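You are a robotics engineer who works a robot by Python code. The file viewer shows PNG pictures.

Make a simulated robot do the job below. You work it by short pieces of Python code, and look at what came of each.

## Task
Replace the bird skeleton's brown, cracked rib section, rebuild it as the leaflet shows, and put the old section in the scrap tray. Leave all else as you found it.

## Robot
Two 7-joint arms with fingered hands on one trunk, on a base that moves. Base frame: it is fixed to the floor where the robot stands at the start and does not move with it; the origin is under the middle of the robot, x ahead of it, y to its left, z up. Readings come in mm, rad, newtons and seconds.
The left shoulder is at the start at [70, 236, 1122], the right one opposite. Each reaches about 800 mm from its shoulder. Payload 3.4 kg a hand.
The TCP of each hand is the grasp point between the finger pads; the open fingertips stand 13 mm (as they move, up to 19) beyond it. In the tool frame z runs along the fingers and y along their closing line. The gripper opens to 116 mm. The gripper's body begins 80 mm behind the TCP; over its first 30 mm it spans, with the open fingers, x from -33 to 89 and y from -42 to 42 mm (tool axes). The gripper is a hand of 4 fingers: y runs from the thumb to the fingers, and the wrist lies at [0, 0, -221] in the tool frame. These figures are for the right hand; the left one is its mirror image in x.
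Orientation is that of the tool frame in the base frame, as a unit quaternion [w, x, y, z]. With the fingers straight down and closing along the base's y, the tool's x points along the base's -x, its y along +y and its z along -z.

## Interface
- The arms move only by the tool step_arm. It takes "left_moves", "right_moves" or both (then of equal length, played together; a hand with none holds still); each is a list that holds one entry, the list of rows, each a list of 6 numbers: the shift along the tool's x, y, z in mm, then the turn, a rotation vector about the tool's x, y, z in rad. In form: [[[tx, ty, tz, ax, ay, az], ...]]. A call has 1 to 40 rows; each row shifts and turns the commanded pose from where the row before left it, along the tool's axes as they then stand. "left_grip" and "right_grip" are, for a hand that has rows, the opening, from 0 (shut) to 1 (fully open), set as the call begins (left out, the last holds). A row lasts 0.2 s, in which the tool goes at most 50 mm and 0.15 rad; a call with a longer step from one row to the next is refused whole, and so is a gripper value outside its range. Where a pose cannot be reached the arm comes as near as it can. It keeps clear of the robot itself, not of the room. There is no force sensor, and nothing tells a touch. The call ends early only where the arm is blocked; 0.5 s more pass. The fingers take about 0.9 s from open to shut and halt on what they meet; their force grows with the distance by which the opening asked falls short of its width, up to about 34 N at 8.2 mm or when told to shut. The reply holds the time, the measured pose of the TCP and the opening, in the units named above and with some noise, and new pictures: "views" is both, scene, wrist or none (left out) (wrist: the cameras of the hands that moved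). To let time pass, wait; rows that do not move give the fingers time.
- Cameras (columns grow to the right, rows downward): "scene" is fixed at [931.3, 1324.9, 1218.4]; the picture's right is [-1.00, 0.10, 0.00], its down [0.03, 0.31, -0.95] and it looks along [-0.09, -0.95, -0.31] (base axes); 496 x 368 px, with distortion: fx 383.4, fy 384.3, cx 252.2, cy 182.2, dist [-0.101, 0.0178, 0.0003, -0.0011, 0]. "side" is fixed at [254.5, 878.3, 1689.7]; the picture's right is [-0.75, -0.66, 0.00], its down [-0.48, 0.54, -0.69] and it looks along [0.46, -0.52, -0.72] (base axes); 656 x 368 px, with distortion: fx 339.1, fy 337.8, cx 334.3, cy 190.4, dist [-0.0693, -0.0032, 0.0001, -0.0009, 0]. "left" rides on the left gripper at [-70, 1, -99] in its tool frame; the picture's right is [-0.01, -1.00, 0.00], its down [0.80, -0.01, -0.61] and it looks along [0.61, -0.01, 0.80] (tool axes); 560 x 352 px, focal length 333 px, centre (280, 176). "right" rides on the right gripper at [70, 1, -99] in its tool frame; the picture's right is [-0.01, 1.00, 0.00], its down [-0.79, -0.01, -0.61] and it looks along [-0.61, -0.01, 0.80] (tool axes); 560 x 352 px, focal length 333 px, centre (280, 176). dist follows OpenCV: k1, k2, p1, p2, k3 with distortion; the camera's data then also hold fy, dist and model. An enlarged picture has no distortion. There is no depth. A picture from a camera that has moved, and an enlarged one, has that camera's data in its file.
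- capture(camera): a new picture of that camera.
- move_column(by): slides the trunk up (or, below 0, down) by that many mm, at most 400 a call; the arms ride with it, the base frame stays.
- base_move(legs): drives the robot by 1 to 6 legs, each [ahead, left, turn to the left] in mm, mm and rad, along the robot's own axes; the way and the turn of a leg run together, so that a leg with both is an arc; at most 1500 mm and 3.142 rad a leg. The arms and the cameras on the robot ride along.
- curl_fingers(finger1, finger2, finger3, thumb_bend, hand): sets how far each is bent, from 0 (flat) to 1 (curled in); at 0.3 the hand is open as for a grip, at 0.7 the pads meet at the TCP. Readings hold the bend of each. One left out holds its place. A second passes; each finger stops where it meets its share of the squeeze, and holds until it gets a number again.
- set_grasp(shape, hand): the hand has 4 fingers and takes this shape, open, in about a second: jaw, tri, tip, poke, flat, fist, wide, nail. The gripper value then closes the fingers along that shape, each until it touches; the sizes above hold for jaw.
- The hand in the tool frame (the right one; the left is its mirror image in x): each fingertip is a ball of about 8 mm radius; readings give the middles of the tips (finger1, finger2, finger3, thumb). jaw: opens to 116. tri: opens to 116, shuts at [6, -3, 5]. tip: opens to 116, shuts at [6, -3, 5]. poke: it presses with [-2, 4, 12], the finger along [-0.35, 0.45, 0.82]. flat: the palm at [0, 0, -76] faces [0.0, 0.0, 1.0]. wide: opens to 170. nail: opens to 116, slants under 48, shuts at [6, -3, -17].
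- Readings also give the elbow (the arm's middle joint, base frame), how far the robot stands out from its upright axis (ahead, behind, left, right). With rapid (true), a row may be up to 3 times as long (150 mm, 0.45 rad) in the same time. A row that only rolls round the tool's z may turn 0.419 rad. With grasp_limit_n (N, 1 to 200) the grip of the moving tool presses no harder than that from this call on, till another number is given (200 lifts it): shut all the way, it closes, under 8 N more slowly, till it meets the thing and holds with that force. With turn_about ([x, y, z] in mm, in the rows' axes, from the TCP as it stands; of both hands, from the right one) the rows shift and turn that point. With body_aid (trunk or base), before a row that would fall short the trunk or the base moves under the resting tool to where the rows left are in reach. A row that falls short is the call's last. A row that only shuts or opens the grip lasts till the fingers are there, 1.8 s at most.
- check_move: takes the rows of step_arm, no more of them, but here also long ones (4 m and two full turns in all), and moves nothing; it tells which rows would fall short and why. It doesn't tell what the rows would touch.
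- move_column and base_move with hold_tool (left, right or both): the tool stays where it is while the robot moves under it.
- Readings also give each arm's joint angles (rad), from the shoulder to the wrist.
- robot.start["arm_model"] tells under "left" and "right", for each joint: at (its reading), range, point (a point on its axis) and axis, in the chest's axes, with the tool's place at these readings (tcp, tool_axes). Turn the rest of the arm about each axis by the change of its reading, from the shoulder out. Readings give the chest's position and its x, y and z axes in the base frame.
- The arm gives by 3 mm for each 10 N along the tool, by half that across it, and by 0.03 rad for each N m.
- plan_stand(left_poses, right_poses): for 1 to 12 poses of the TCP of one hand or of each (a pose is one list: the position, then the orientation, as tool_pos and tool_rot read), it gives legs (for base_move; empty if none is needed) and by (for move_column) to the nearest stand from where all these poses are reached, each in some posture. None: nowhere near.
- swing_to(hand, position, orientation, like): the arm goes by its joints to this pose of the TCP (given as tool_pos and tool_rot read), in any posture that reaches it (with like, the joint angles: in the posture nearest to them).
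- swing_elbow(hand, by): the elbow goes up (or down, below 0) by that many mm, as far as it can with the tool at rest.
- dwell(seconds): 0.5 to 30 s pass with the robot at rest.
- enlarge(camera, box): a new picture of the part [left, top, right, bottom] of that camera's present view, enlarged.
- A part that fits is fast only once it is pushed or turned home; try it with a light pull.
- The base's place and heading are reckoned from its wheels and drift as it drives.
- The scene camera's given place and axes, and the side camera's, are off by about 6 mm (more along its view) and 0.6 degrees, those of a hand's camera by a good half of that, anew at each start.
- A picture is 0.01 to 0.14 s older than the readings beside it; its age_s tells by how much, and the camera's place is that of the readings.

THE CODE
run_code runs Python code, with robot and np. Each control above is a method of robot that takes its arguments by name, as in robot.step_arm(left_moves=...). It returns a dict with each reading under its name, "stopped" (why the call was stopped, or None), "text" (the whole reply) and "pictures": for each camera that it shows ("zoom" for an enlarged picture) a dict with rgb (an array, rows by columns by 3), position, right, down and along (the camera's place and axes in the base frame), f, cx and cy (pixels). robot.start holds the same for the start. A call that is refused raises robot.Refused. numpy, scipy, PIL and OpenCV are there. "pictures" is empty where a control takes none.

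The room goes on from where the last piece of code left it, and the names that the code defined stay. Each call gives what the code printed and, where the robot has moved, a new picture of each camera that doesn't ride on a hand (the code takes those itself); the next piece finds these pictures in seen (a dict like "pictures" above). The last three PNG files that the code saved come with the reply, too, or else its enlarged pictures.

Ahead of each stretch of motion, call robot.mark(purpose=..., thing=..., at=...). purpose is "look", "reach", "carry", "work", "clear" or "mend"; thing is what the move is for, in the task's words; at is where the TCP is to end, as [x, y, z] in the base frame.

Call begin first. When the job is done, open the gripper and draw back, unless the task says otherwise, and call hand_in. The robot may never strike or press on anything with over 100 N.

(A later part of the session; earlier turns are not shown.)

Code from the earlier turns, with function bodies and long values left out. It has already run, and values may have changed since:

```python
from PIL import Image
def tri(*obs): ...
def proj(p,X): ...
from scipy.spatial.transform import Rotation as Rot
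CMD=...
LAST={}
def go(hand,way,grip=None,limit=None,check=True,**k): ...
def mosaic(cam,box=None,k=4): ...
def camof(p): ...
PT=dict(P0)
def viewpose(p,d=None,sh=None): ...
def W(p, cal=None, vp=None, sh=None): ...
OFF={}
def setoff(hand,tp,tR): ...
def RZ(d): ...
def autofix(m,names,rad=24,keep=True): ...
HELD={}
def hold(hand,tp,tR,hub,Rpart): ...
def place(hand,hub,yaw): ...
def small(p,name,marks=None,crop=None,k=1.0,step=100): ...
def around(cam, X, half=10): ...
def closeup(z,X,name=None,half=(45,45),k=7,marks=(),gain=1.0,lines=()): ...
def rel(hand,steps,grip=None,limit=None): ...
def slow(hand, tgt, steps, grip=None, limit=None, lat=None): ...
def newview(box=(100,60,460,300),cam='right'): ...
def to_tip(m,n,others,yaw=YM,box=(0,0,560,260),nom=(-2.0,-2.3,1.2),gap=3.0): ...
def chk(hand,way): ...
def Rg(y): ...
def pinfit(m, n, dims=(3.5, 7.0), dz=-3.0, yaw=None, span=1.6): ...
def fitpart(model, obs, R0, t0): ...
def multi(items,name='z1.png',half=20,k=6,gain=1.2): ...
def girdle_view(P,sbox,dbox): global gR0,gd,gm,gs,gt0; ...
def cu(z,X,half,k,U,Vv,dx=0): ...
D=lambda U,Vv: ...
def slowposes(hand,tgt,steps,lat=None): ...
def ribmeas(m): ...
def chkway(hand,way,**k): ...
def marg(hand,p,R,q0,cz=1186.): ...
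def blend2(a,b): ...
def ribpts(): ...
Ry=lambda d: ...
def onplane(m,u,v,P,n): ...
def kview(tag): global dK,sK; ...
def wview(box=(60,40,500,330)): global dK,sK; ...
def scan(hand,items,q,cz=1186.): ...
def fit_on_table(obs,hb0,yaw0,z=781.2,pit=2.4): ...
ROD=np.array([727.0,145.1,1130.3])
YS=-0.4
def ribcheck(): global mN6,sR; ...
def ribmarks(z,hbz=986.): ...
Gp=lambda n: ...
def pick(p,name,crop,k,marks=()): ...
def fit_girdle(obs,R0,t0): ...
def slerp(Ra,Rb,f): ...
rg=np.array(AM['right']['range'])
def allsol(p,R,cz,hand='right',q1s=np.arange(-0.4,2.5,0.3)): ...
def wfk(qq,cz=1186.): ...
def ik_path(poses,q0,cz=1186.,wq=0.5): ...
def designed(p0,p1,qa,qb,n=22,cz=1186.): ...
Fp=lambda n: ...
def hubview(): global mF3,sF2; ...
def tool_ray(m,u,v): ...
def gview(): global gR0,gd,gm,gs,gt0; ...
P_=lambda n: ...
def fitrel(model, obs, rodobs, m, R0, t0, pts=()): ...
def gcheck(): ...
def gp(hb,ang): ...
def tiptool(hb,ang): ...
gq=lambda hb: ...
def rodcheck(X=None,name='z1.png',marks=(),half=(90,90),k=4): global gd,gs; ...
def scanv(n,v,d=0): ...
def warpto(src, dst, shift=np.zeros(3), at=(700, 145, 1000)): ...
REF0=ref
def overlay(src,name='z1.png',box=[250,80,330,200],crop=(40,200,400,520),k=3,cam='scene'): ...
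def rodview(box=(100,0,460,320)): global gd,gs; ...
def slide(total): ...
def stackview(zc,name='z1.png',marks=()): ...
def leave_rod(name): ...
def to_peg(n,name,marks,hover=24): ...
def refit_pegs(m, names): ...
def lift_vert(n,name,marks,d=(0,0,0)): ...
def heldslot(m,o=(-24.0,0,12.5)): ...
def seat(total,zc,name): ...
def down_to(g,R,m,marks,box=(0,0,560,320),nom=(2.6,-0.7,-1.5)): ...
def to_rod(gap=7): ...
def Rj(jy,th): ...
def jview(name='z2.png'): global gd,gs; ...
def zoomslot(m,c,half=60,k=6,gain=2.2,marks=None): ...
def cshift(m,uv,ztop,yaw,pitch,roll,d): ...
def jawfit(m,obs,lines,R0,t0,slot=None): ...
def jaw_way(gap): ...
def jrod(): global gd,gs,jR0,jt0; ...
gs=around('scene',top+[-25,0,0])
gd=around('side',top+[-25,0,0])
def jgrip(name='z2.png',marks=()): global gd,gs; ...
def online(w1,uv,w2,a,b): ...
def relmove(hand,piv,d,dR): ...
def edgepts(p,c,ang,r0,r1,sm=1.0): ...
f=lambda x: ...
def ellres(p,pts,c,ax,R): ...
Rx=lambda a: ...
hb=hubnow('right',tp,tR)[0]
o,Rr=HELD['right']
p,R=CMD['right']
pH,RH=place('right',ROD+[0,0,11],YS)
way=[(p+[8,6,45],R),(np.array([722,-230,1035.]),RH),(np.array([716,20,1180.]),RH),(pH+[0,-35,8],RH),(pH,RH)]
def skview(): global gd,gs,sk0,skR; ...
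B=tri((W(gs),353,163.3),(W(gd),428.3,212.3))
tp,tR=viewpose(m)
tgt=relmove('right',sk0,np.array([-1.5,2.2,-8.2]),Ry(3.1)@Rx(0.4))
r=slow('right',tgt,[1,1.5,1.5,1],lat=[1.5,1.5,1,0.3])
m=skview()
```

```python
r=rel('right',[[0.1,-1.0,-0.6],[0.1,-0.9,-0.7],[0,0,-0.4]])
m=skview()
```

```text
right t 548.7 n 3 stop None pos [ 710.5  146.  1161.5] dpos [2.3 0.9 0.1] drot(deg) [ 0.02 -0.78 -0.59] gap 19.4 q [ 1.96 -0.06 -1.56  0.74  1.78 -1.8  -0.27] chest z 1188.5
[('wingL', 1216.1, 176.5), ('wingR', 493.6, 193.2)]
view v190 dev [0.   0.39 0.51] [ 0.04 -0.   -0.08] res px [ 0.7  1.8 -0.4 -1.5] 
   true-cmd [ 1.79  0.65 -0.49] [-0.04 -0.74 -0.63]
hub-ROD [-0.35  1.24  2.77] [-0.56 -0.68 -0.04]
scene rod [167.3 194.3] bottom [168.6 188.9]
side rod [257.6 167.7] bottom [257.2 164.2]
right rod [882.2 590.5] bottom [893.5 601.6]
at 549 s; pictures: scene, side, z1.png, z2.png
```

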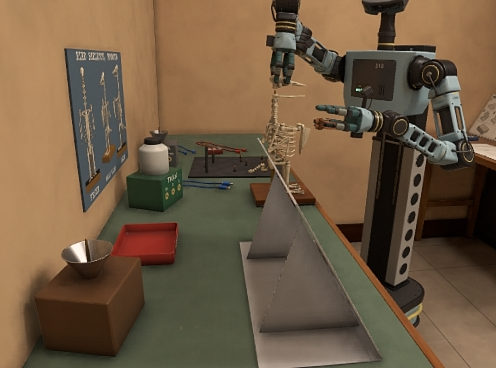

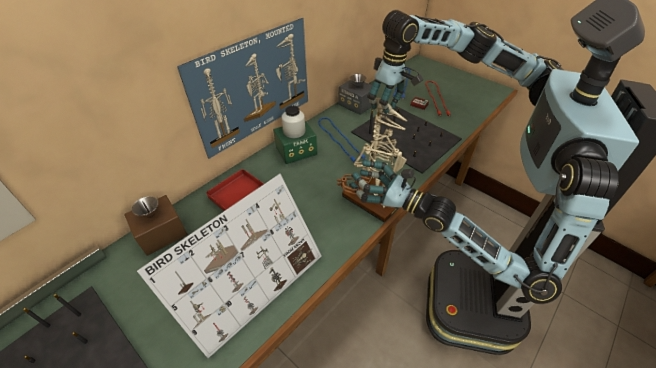

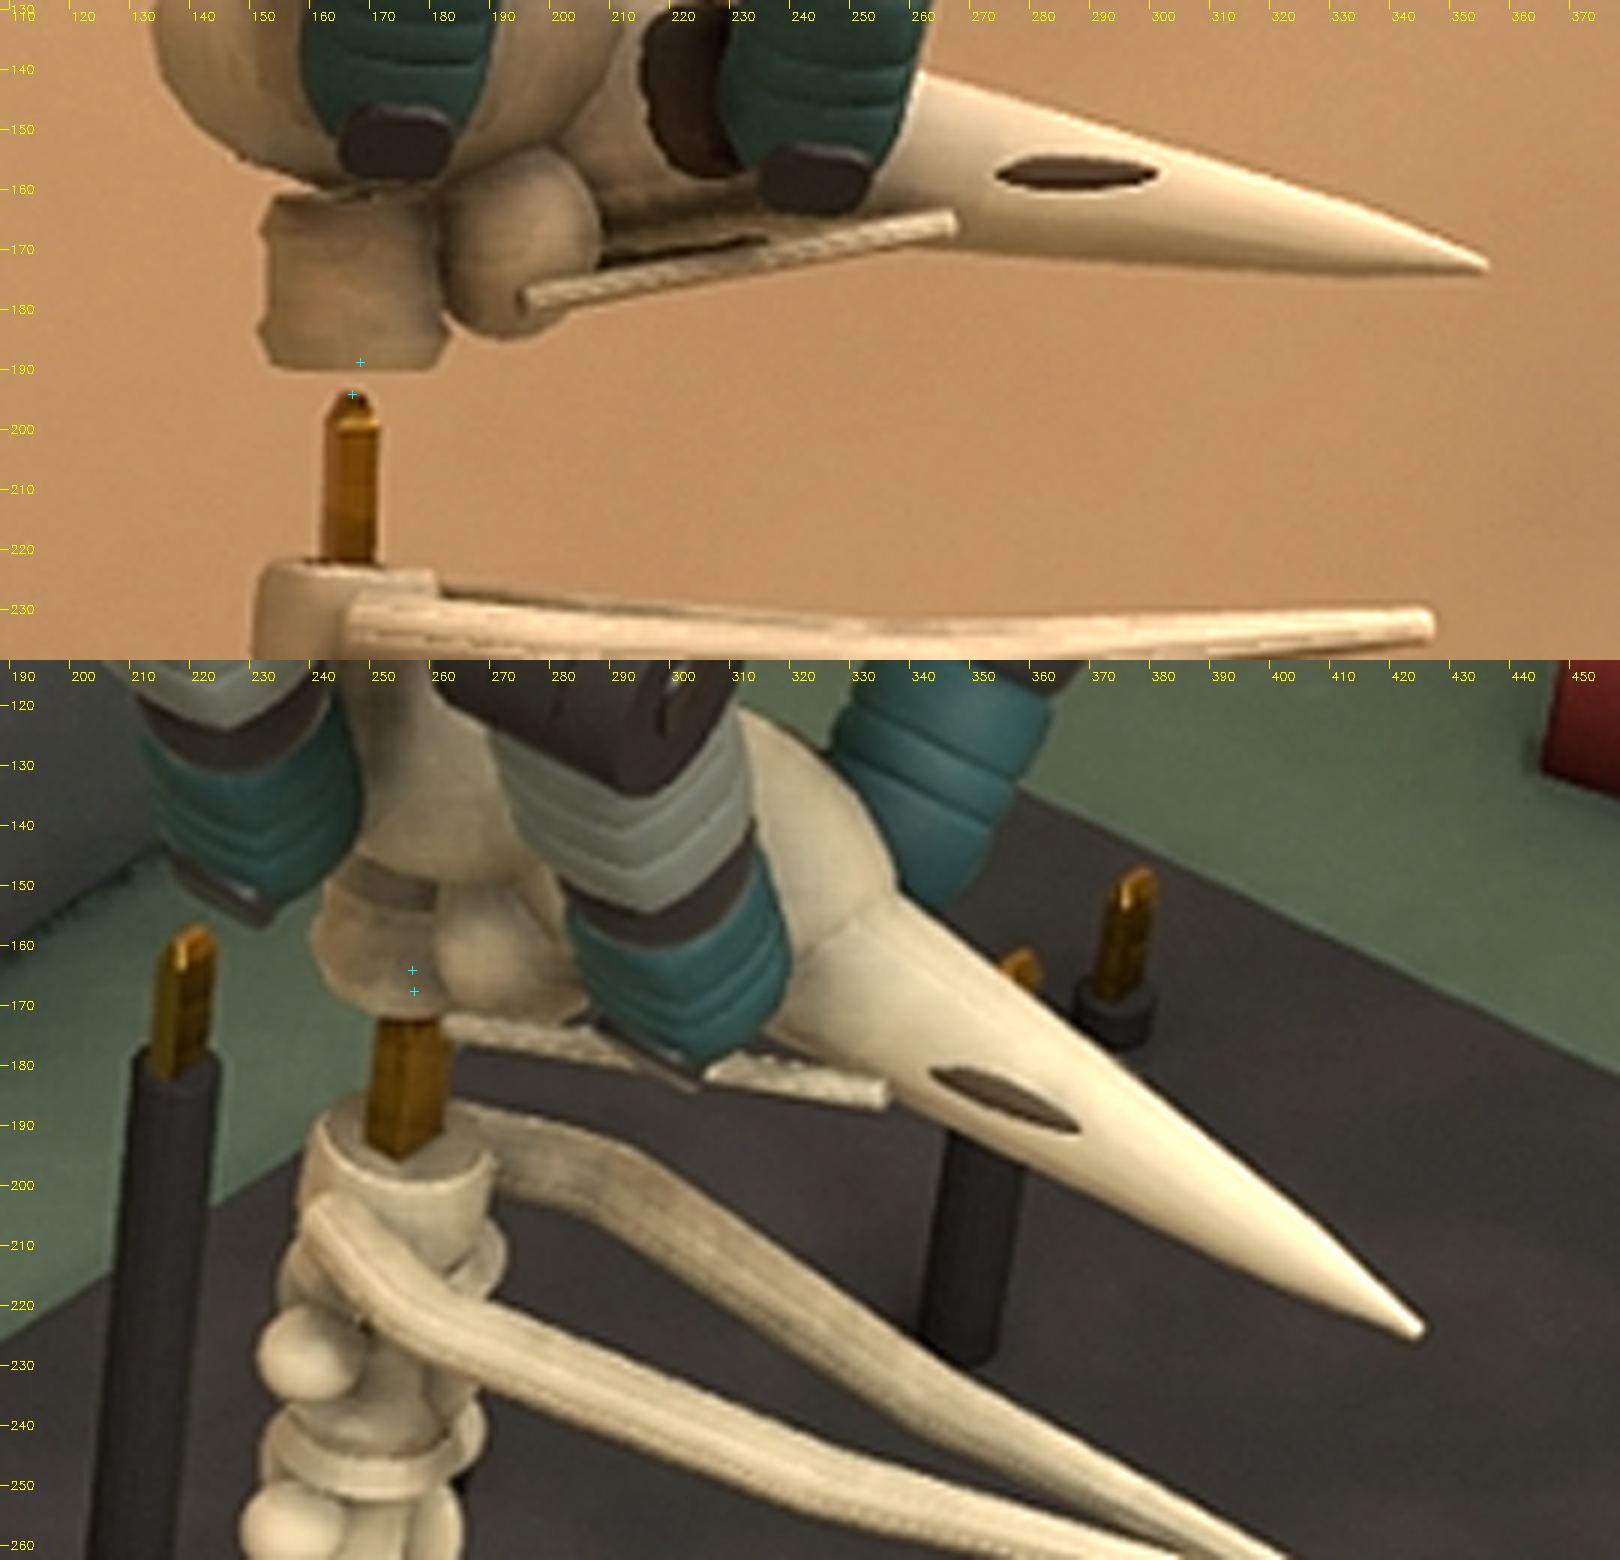

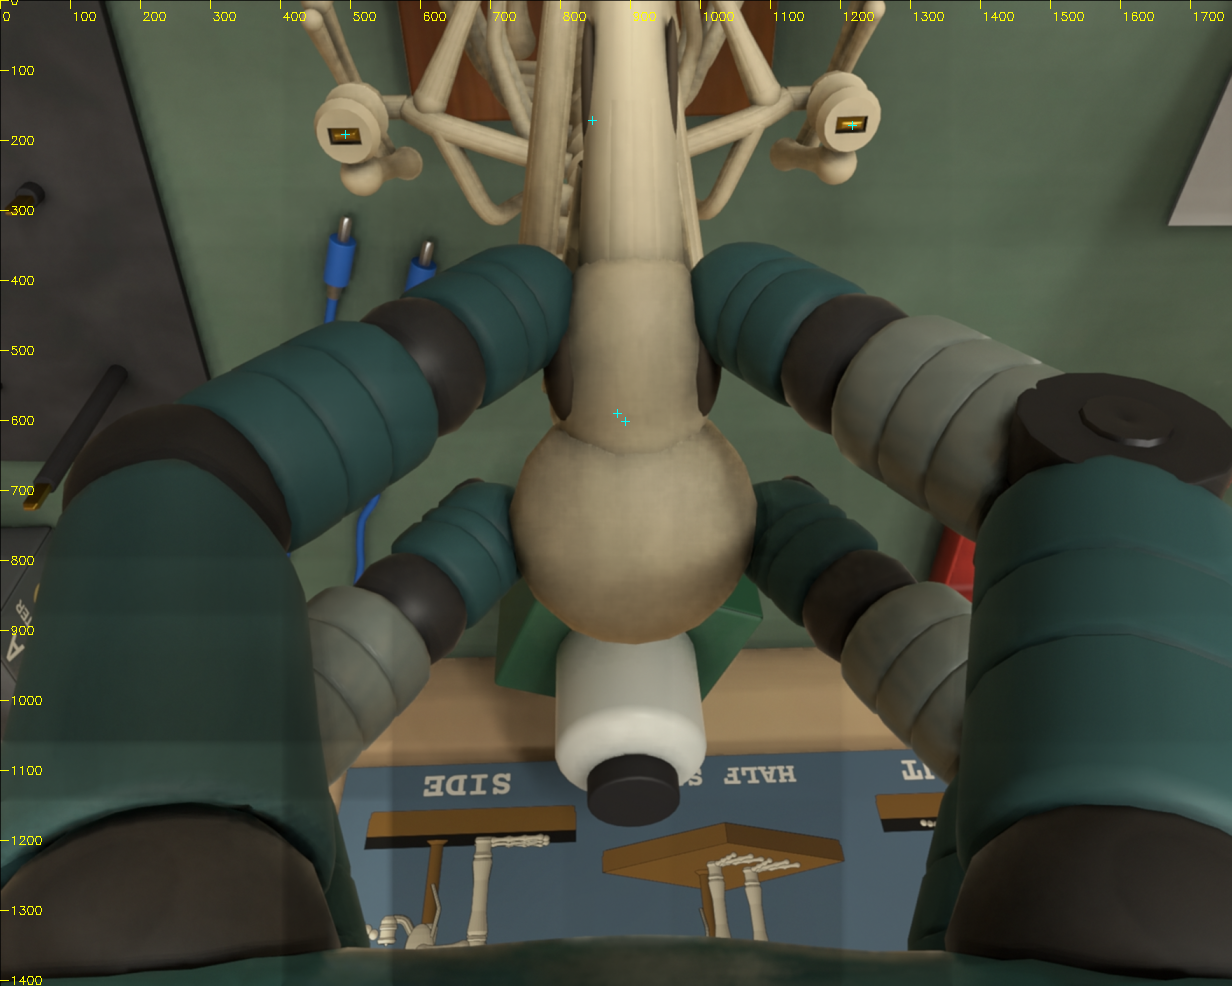

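```python
r=rel('right',[[-0.2,-0.9,-0.8],[-0.1,-0.1,-1.5],[0,0,-1.7],[0,0,-1.7],[0,0,-1.3]])
m=skview()
```

```text
right t 550.3 n 5 stop None pos [ 709.4  144.7 1153. ] dpos [ 1.5  0.6 -1.4] drot(deg) [ 0.02 -0.78 -0.59] gap 19.1 q [ 1.95 -0.03 -1.56  0.78  1.78 -1.78 -0.25] chest z 1188.5
[('wingL', 1238.3, 193.6), ('wingR', 495.9, 211.2)]
view v191 dev [ 0.14 -0.    0.24] [ 0.04 -0.   -0.11] res px [ 0.2  2.2 -0.2 -1.9] 
   true-cmd [ 2.15 -0.03 -1.31] [-0.09 -0.69 -0.61]
hub-ROD [-0.31 -0.45 -5.06] [-0.53 -0.63 -0.08]
scene rod [167.3 194.3] bottom [167.4 204.4]
side rod [257.6 167.7] bottom [257.6 176.2]
right rod [899.5 629.8] bottom [893.5 601.6]
at 550 s; pictures: scene, side, z1.png, z2.png
```

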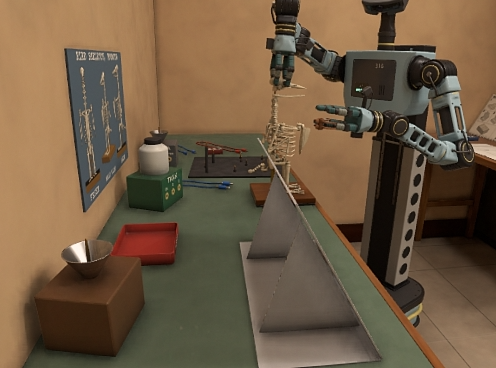

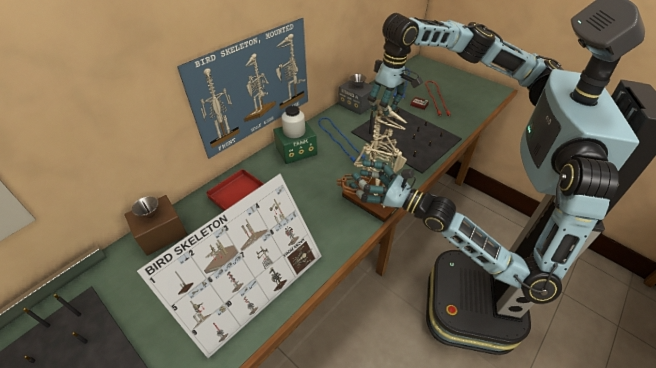

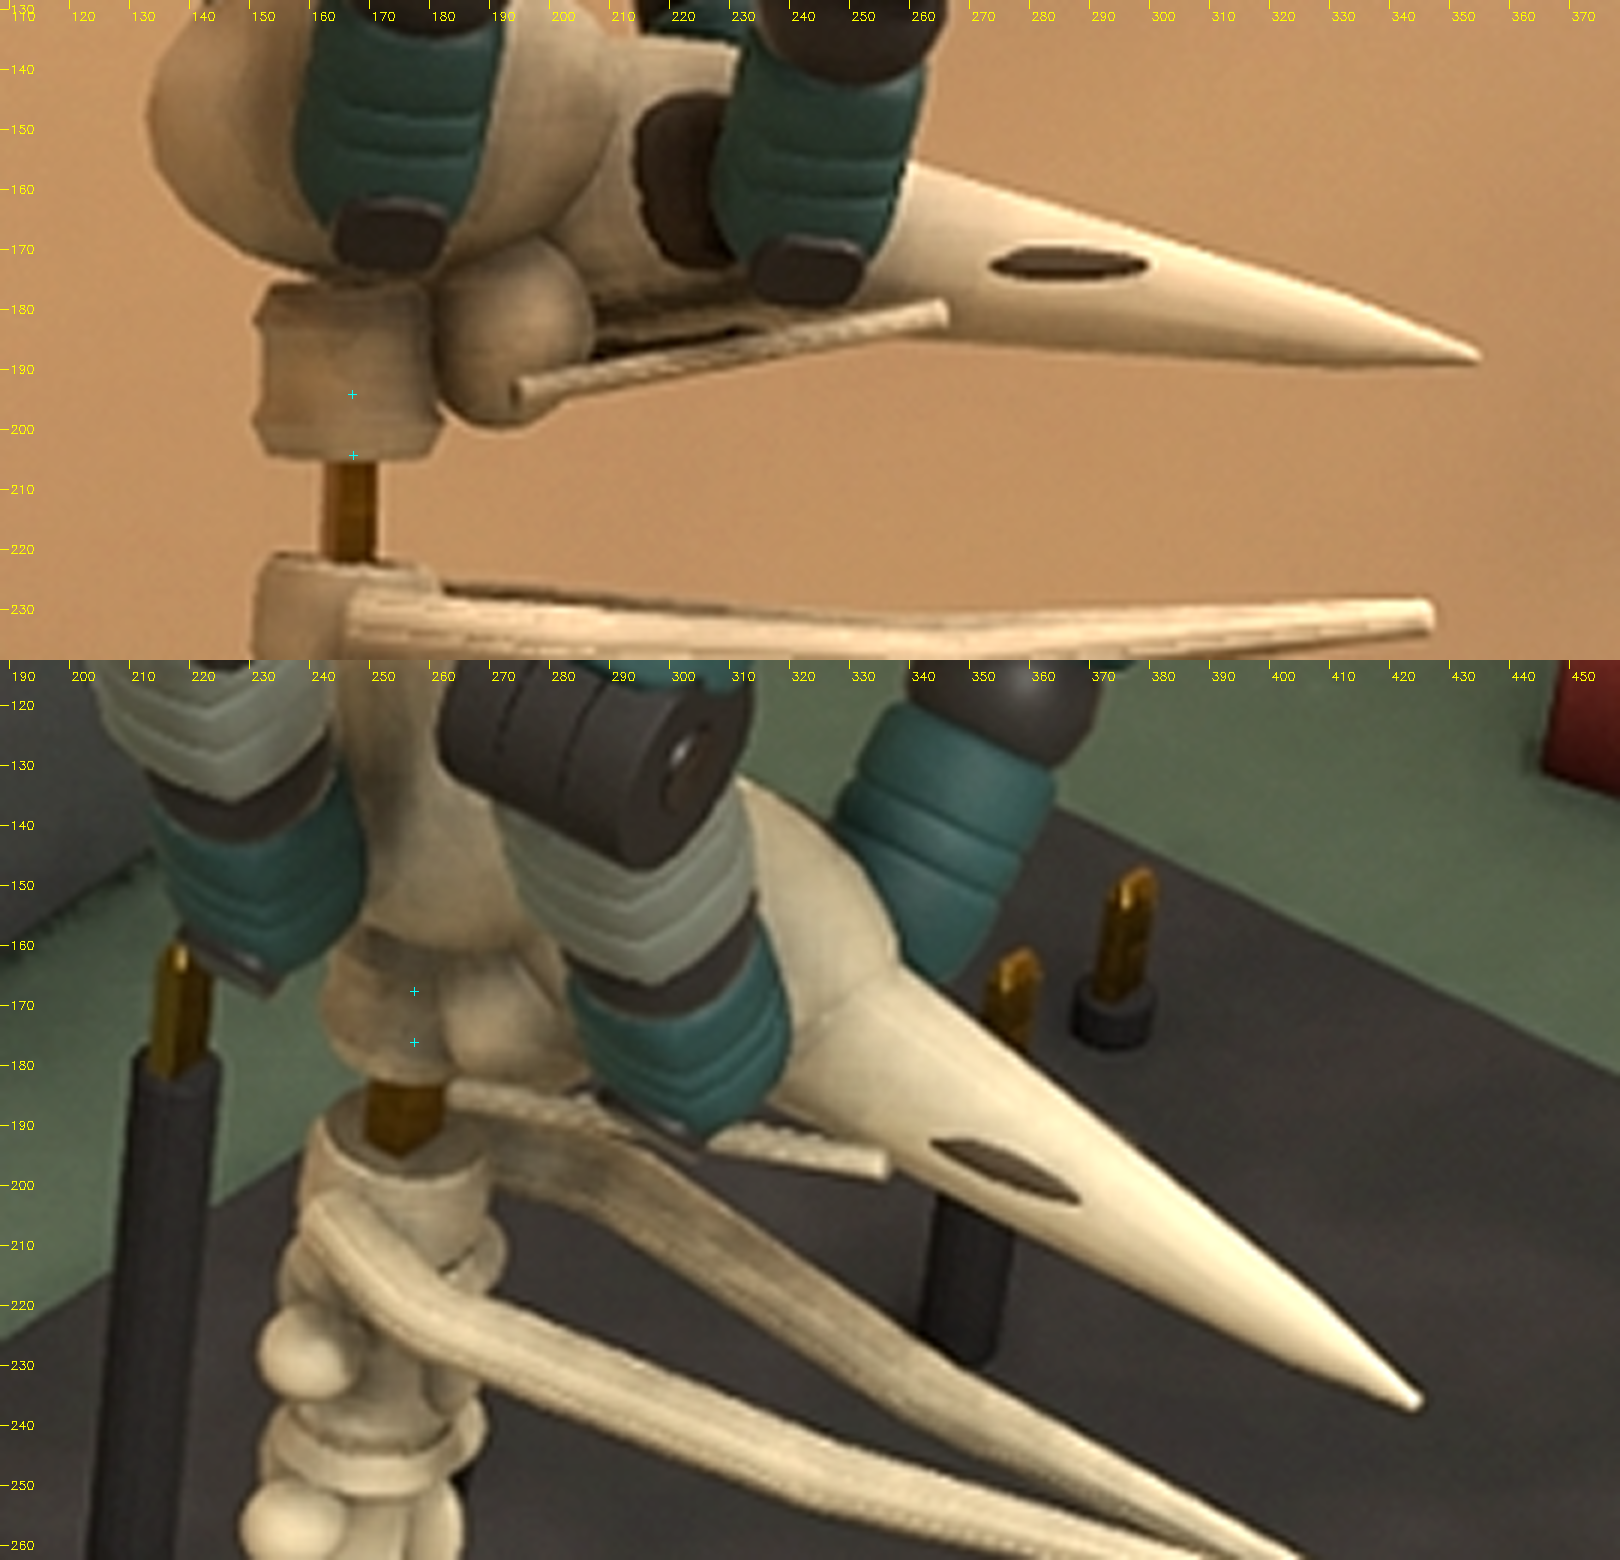

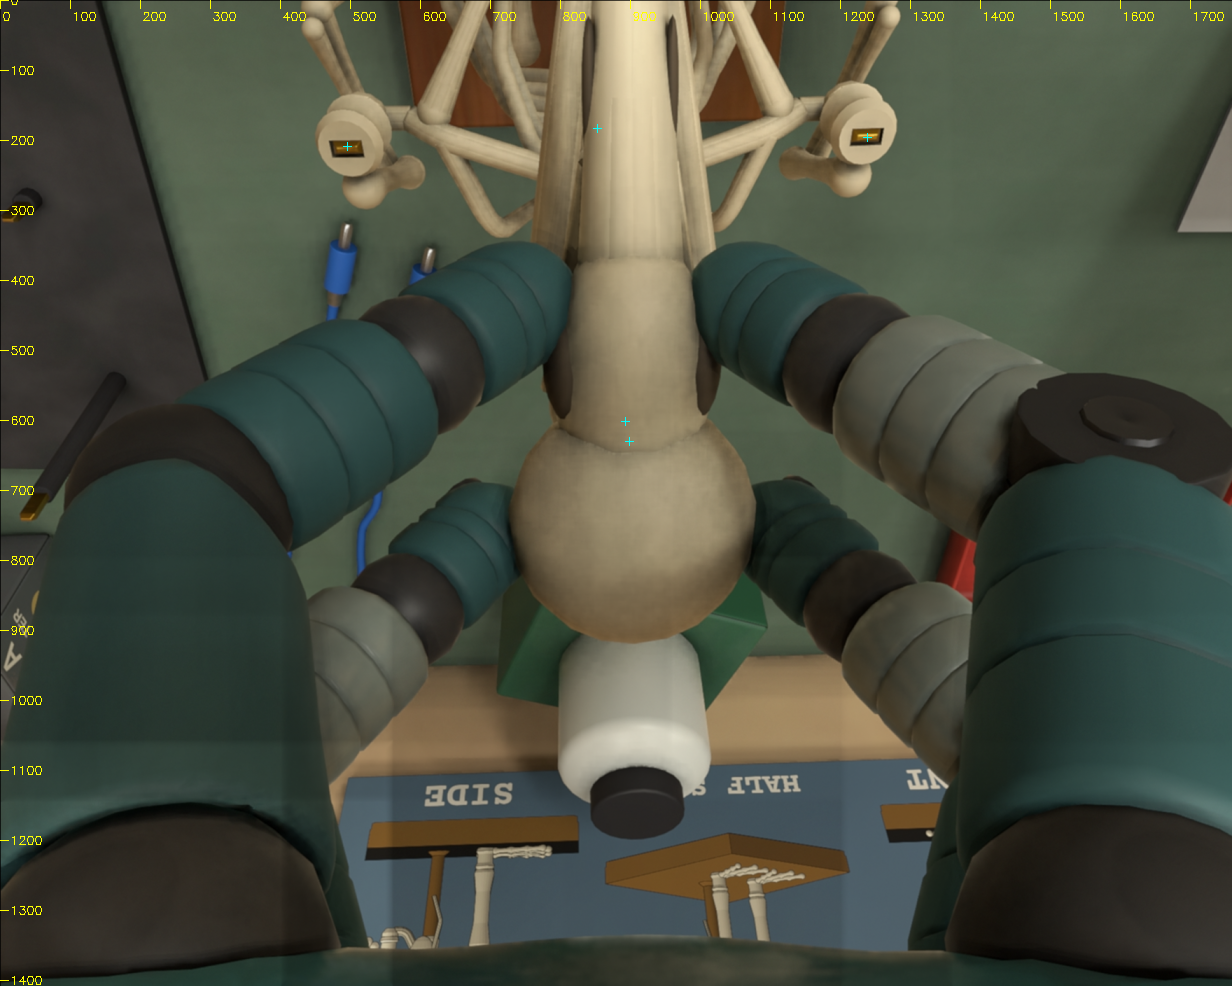

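```python
robot.mark(purpose='work',thing='skull',at=[709,145,1142])
r=rel('right',[[0,0.2,-2.5],[0,0.1,-3.5],[0,0,-3],[0,0,-2.2],[0,0,-1.5]])
m=skview();print(r['right_fingertips'])
now=overlay(REF0,'z2.png',crop=(120,40,440,320),k=4)
```

```text
right t 552.0 n 5 stop None pos [ 709.5  144.6 1143.9] dpos [1.6 0.2 2.2] drot(deg) [ 0.01 -0.78 -0.36] gap 19.9 q [ 1.93 -0.01 -1.56  0.83  1.77 -1.76 -0.22] chest z 1188.6
[('wingL', 1249.6, 217.5), ('wingR', 484.4, 238.0)]
view v192 dev [ 0.11 -0.09  0.09] [ 0.05 -0.   -0.16] res px [ 0.1  3.5 -0.1 -3. ] 
   true-cmd [ 1.39 -0.29  2.4 ] [ 0.03 -0.77 -0.54]
hub-ROD [ -1.03  -0.34 -14.03] [-0.47 -0.71  0.03]
scene rod [167.3 194.3] bottom [168.3 222.4]
side rod [257.6 167.7] bottom [256.9 191.9]
right rod [902.7 684.5] bottom [893.5 601.6]
[[18.4, 15.1, 4.9], [-19.4, 22.2, 3.9], [-19.2, -20.7, 4.6], [18.5, -13.0, 4.2]]
at 552 s; pictures: scene, side, z1.png, z2.png
```

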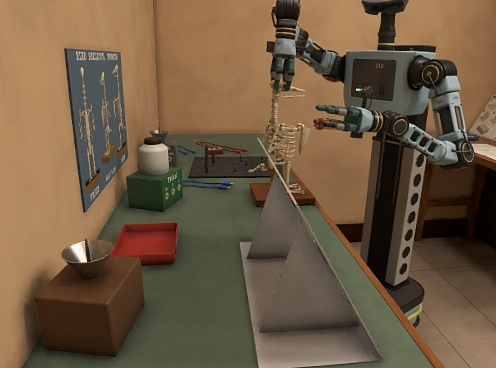

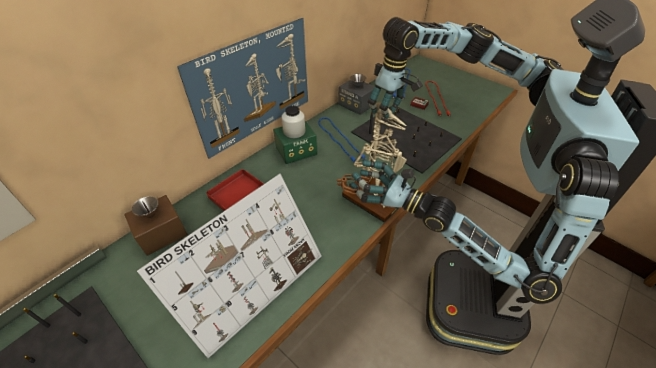

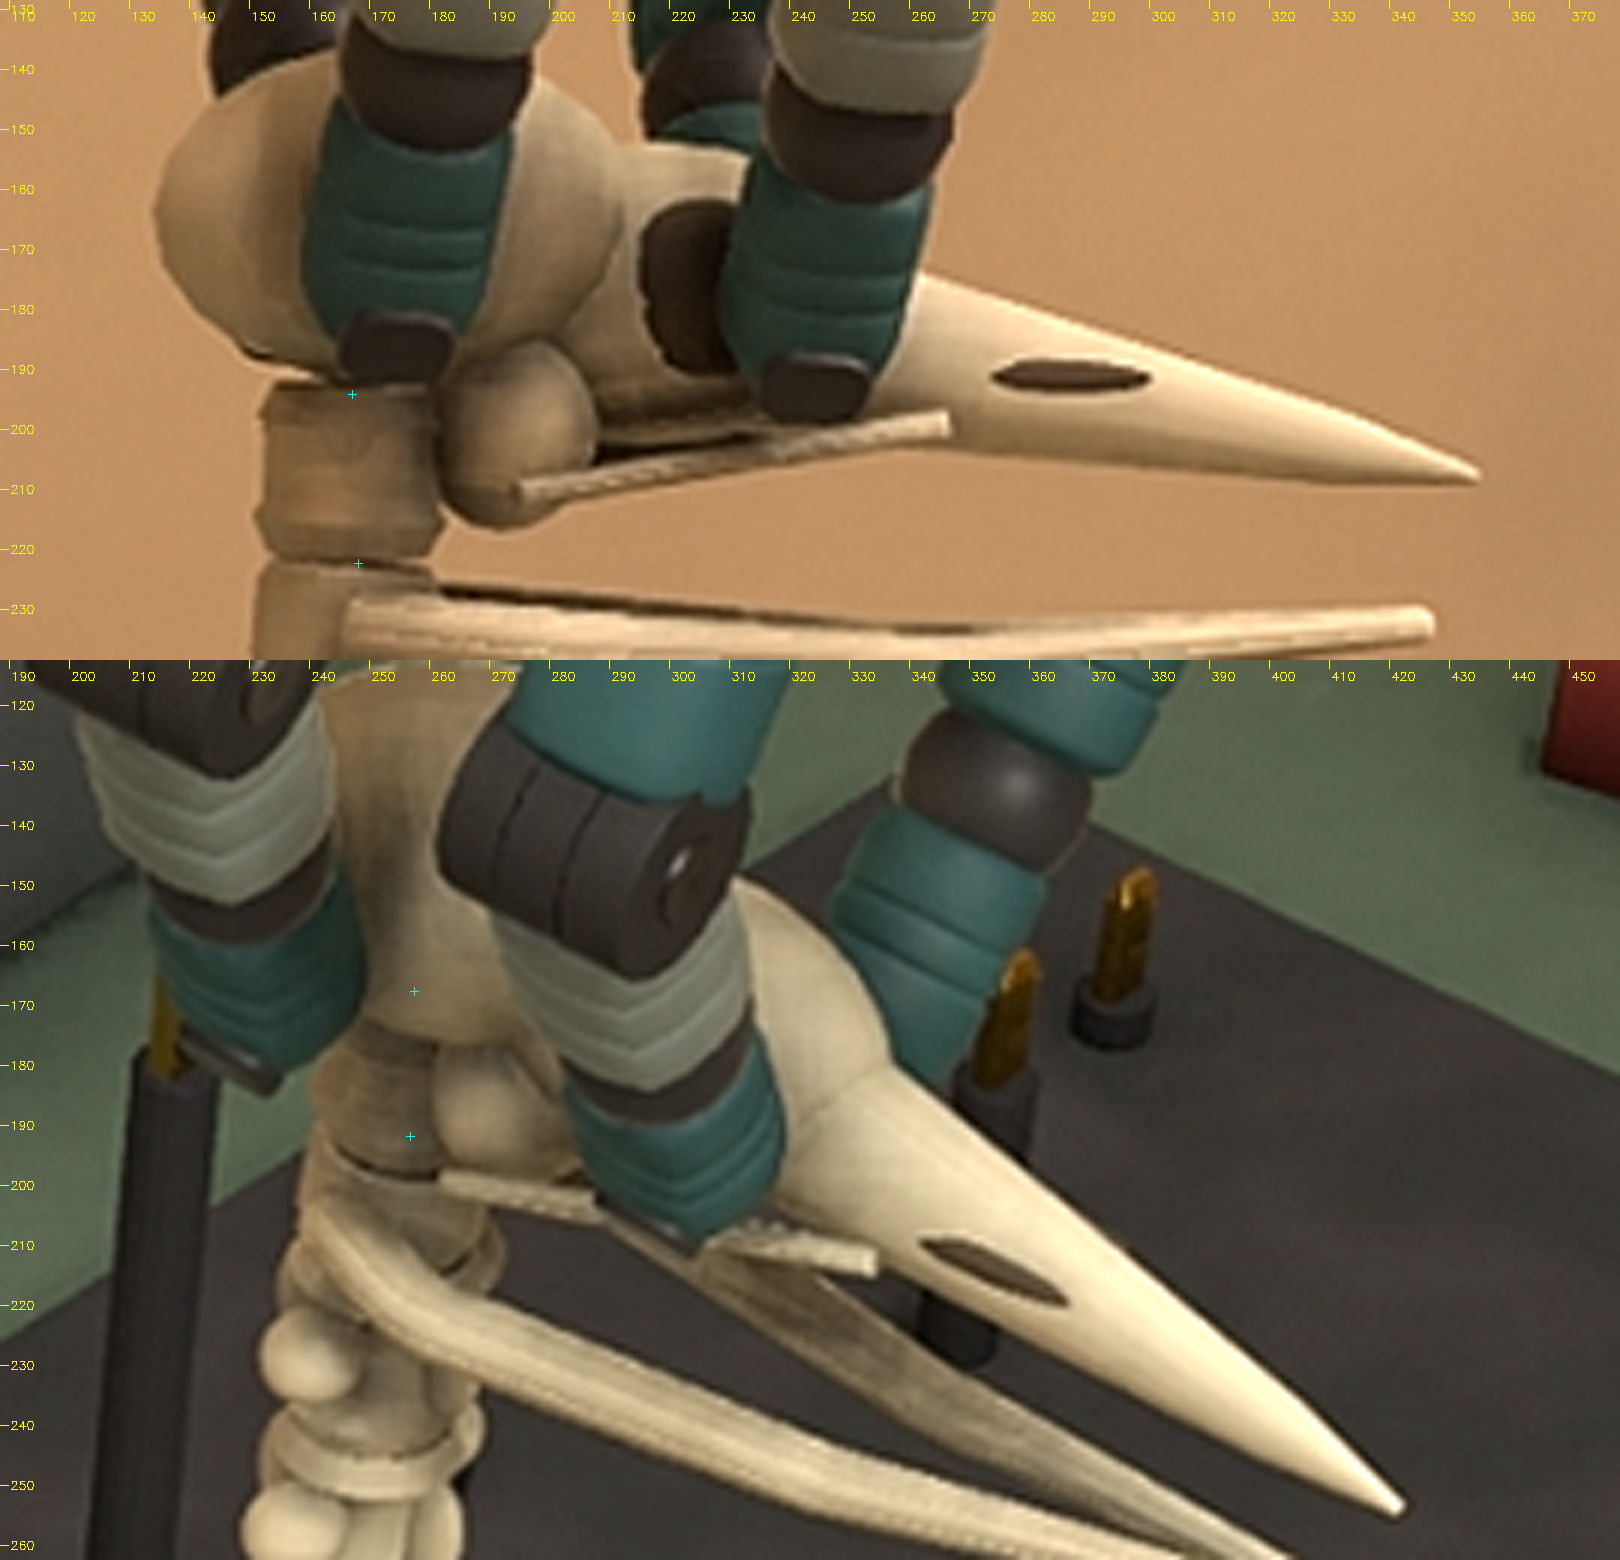

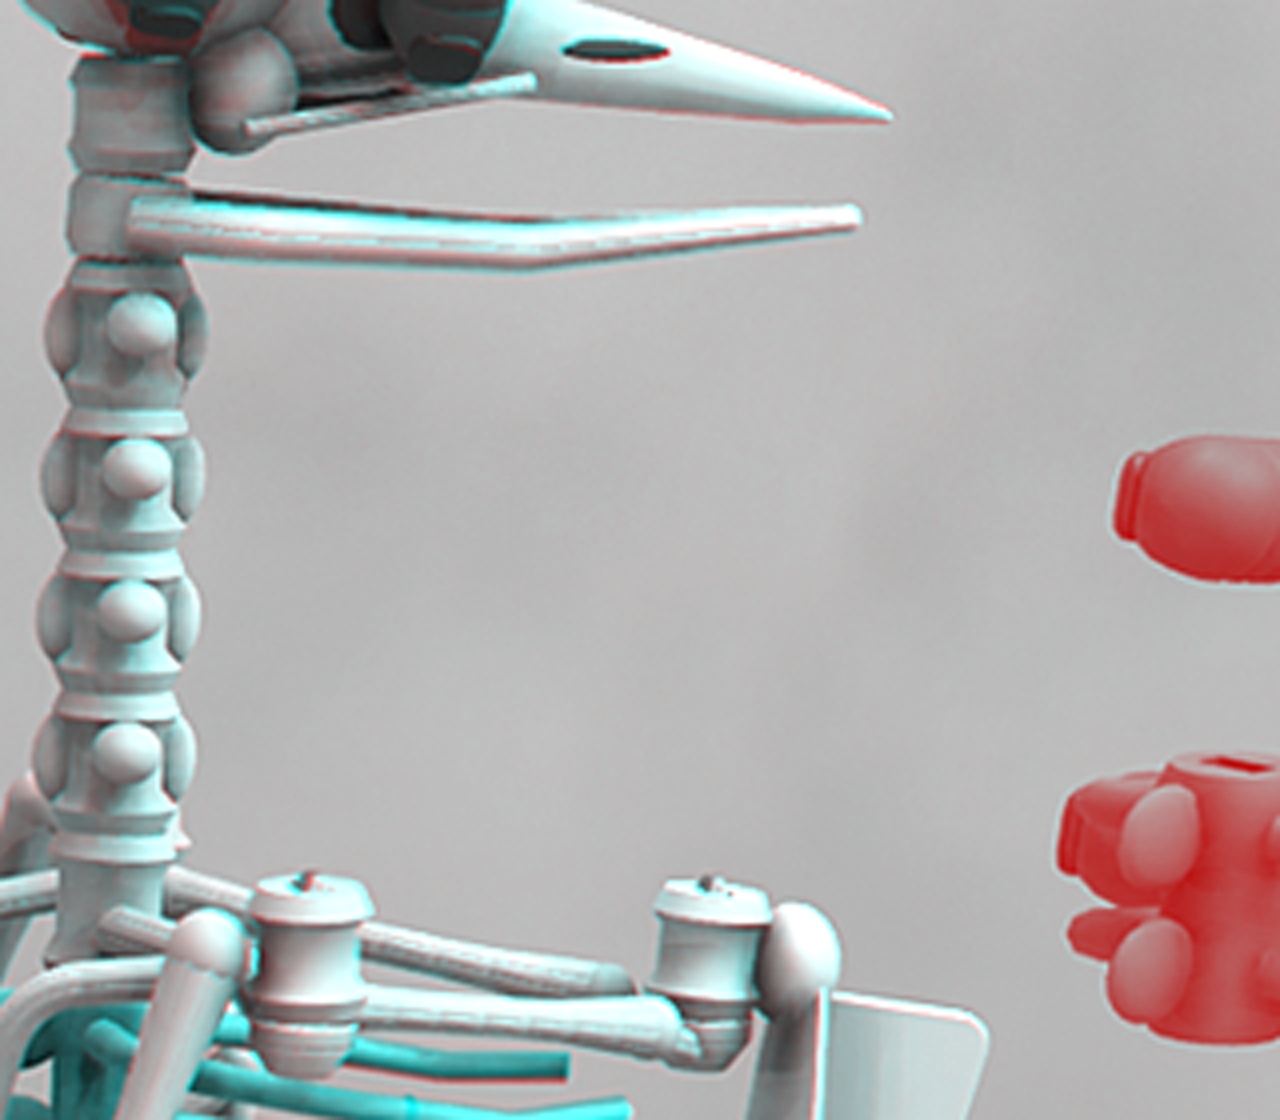

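```python
rl=robot.capture(camera='left') if False else None
L=mosaic('left',[0,0,560,352],3);L['view']='L1'
small(L,'z1.png',k=0.9)
XB=np.array([610,370,1060.])
bs=mosaic('scene',[300,90,390,150],6);bd=mosaic('side',[330,160,420,220],6)
Image.fromarray(np.vstack([small(z,None,k=2.6,step=20)[:900,:1400] for z in(bs,bd)])).save('z2.png')
print({k:v for k,v in LAST['left'].items() if k.startswith('left')})
print({k:v for k,v in r.items() if k.startswith('left')})
```

```text
{'left_tool_pos': [632.7, 350.6, 1077.3], 'left_tool_rot': [0.744, -0.059, 0.662, 0.066], 'left_finger_gap': 38.1, 'left_shape': 'jaw', 'left_bend': [0.57, 0.56, 0.56, 0.57], 'left_fingertips': [[-18.8, 26.9, 4.7], [19.1, 28.2, 5.5], [19.0, -28.1, 4.8], [-18.5, -26.6, 5.2]], 'left_joint angles': [-0.007, 0.412, -0.017, 2.119, -2.525, 0.368, -1.703], 'left_elbow': [143.8, 233.8, 932.7]}
{'left_tool_pos': [632.3, 351.6, 1076.6], 'left_tool_rot': [0.744, -0.061, 0.662, 0.067], 'left_finger_gap': 37.9, 'left_shape': 'jaw', 'left_bend': [0.57, 0.57, 0.56, 0.57], 'left_fingertips': [[-18.8, 26.9, 4.7], [19.7, 26.5, 5.5], [19.0, -28.1, 4.8], [-18.5, -26.6, 5.2]], 'left_joint angles': [-0.014, 0.429, -0.026, 2.115, -2.545, 0.349, -1.672], 'left_elbow': [138.2, 237.7, 939.8]}
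at 552 s; pictures: z1.png, z2.png
```

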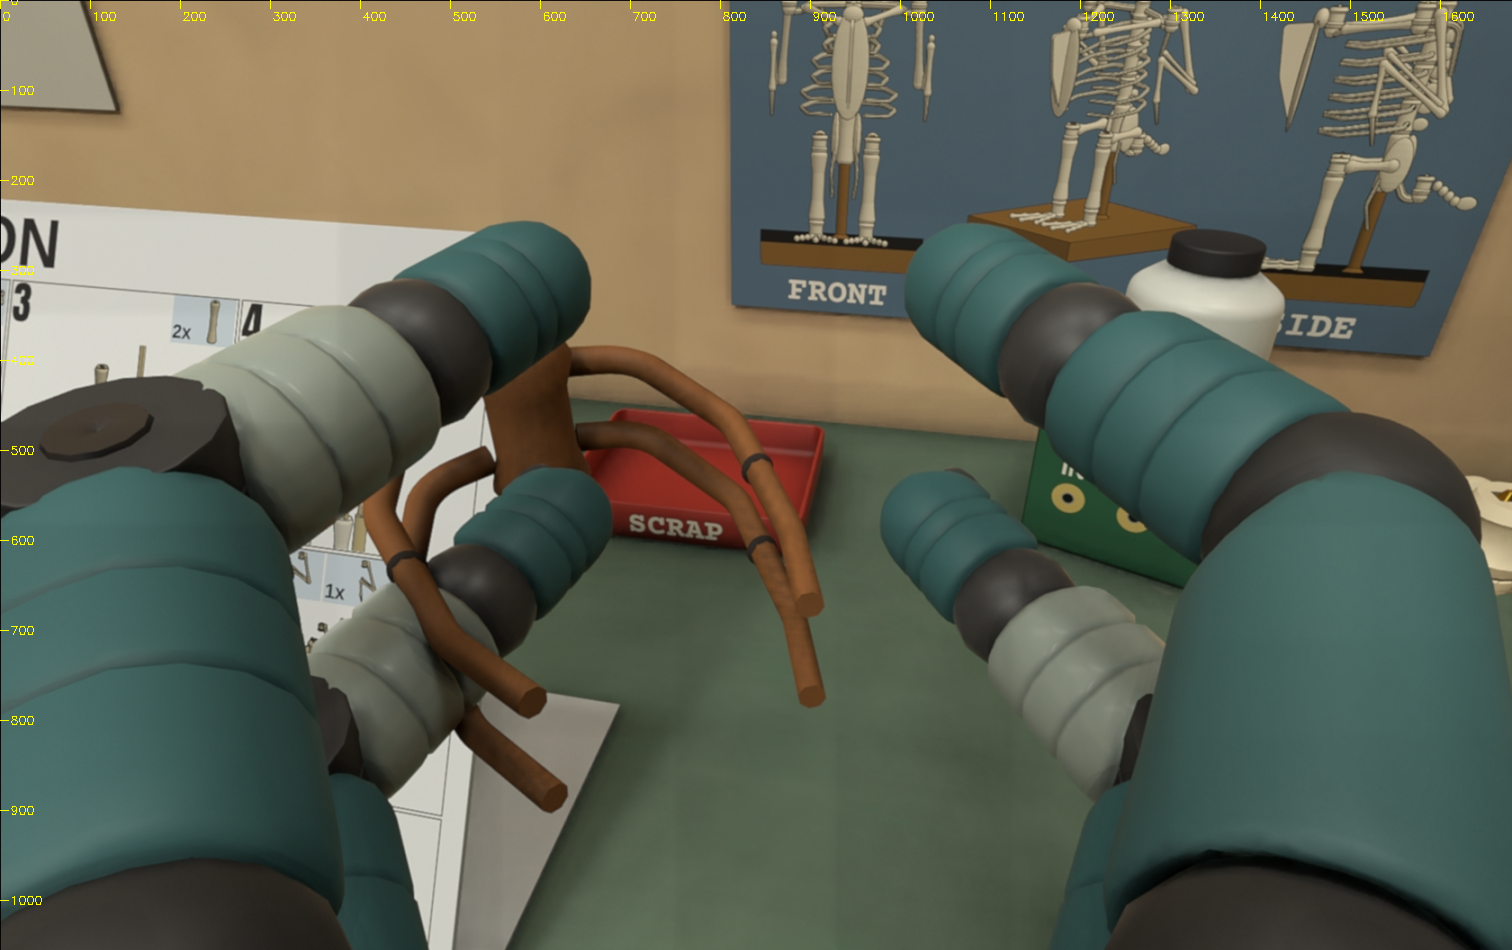

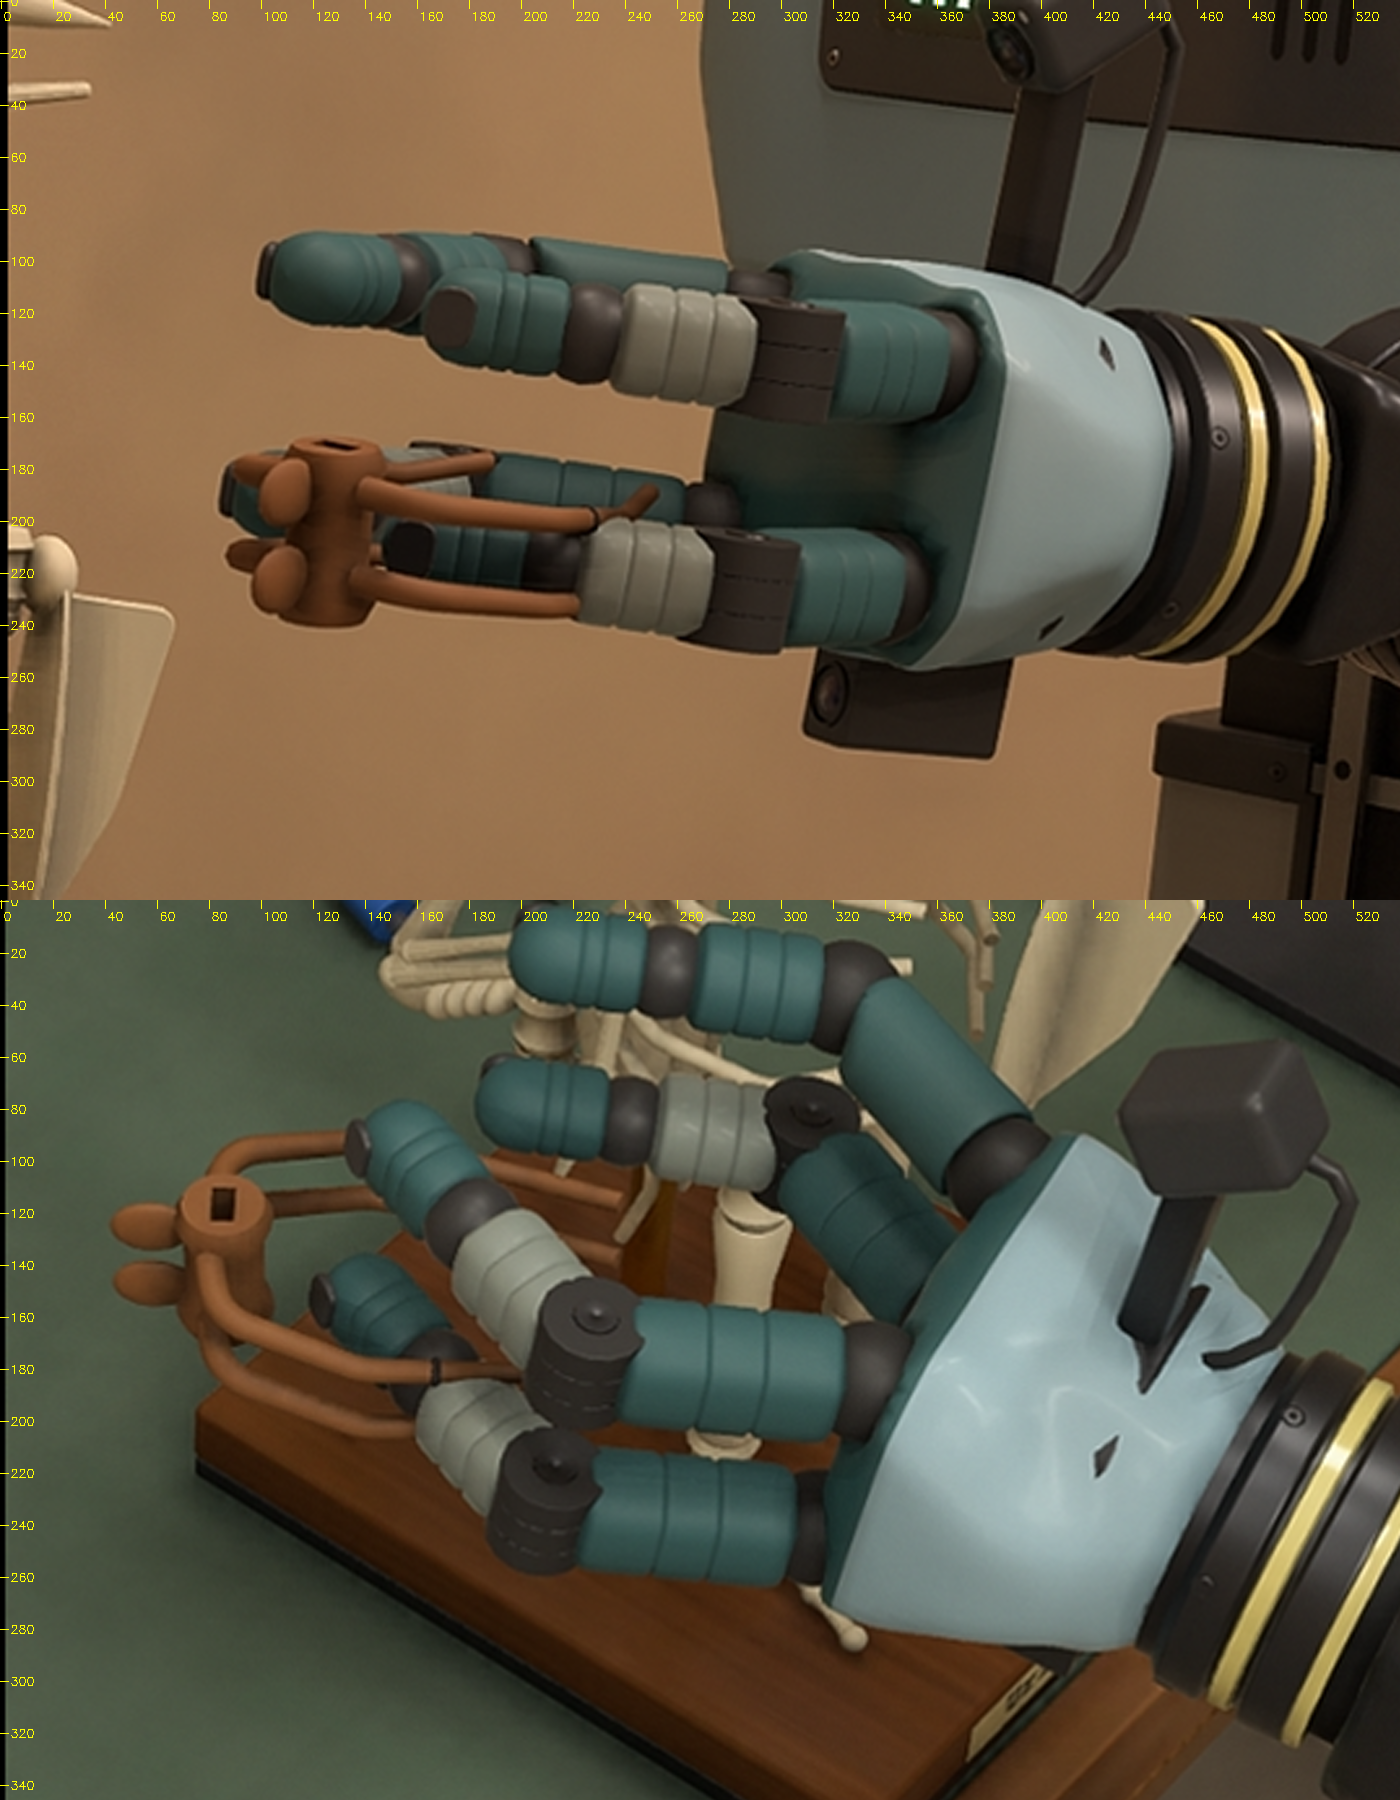

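```python
print(rg);print(robot.start['arm_model']['left'])
c=robot.check_move(right_moves=[[[0,0,-10,0,0,0]]]);print(c.keys(),c['text'])
print({k:v for k,v in r.items() if not k.startswith(('left','right','text','pictures'))})
sd=mosaic('side',[120,90,440,368],3);small(sd,'z1.png',k=1.5,step=50)
sc=mosaic('scene',[90,110,400,368],3);small(sc,'z2.png',k=1.5,step=50);
```

```text
[[-1.15  2.97]
 [-0.4   2.57]
 [-2.57  2.57]
 [ 0.03  2.51]
 [-2.86  2.86]
 [-2.01  2.01]
 [-3.    3.  ]]
{'at': [2.47837, 1.12713, -1.81462, 1.849, -1.0198, 2.01219, -0.77056], 'range': [[-1.15192, 2.96706], [-0.40143, 2.56563], [-2.56563, 2.56563], [0.03491, 2.51327], [-2.86234, 2.86234], [-2.00713, 2.00713], [-3.00197, 3.00197]], 'point': [[66.9, 168.0, 0.4], [66.9, 234.9, 0.5], [88.5, 309.0, 28.4], [159.8, 469.9, 109.1], [233.8, 428.5, 164.4], [363.5, 294.6, 253.0], [363.7, 294.6, 198.0]], 'axis': [[0.0, -1.0, -0.001], [-0.7897, -0.0006, 0.6135], [-0.2633, -0.9029, -0.3399], [0.6325, 0.1044, -0.7675], [-0.6281, 0.649, -0.4294], [0.7173, 0.6968, 0.0038], [-0.0044, -0.0009, 1.0]], 'slides': [False, False, False, False, False, False, False], 'tcp': [364.4, 294.8, 31.6], 'tool_axes': [[-1.0, -0.0002, -0.0044], [-0.0002, 1.0, 0.0009], [0.0044, 0.0009, -1.0]]}
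dict_keys(['stopped', 'text', 'every row is in reach', 'right fingertips at the last pose, as now bent (base frame)', 'pictures']) every row is in reach
right fingertips at the last pose, as now bent (base frame): [[690.0, 159.0, 1146.0], [728.0, 166.0, 1148.0], [727.0, 123.0, 1147.0], [690.0, 131.0, 1145.0]]
{'stopped': None, 't': 552.0, 'trunk travel left (down, up)': [-694.0, 246.0], 'robot x, y, heading': [220.2, -117.8, 0.484], 'stands out': [611.0, 263.0, 416.0, 288.0], 'chest position': [220.3, -115.2, 1188.6], 'chest axes': [[0.8852, 0.4652, -0.0024], [-0.4652, 0.8852, -0.001], [0.0017, 0.002, 1.0]]}
at 552 s; pictures: scene, side, z1.png, z2.png
```

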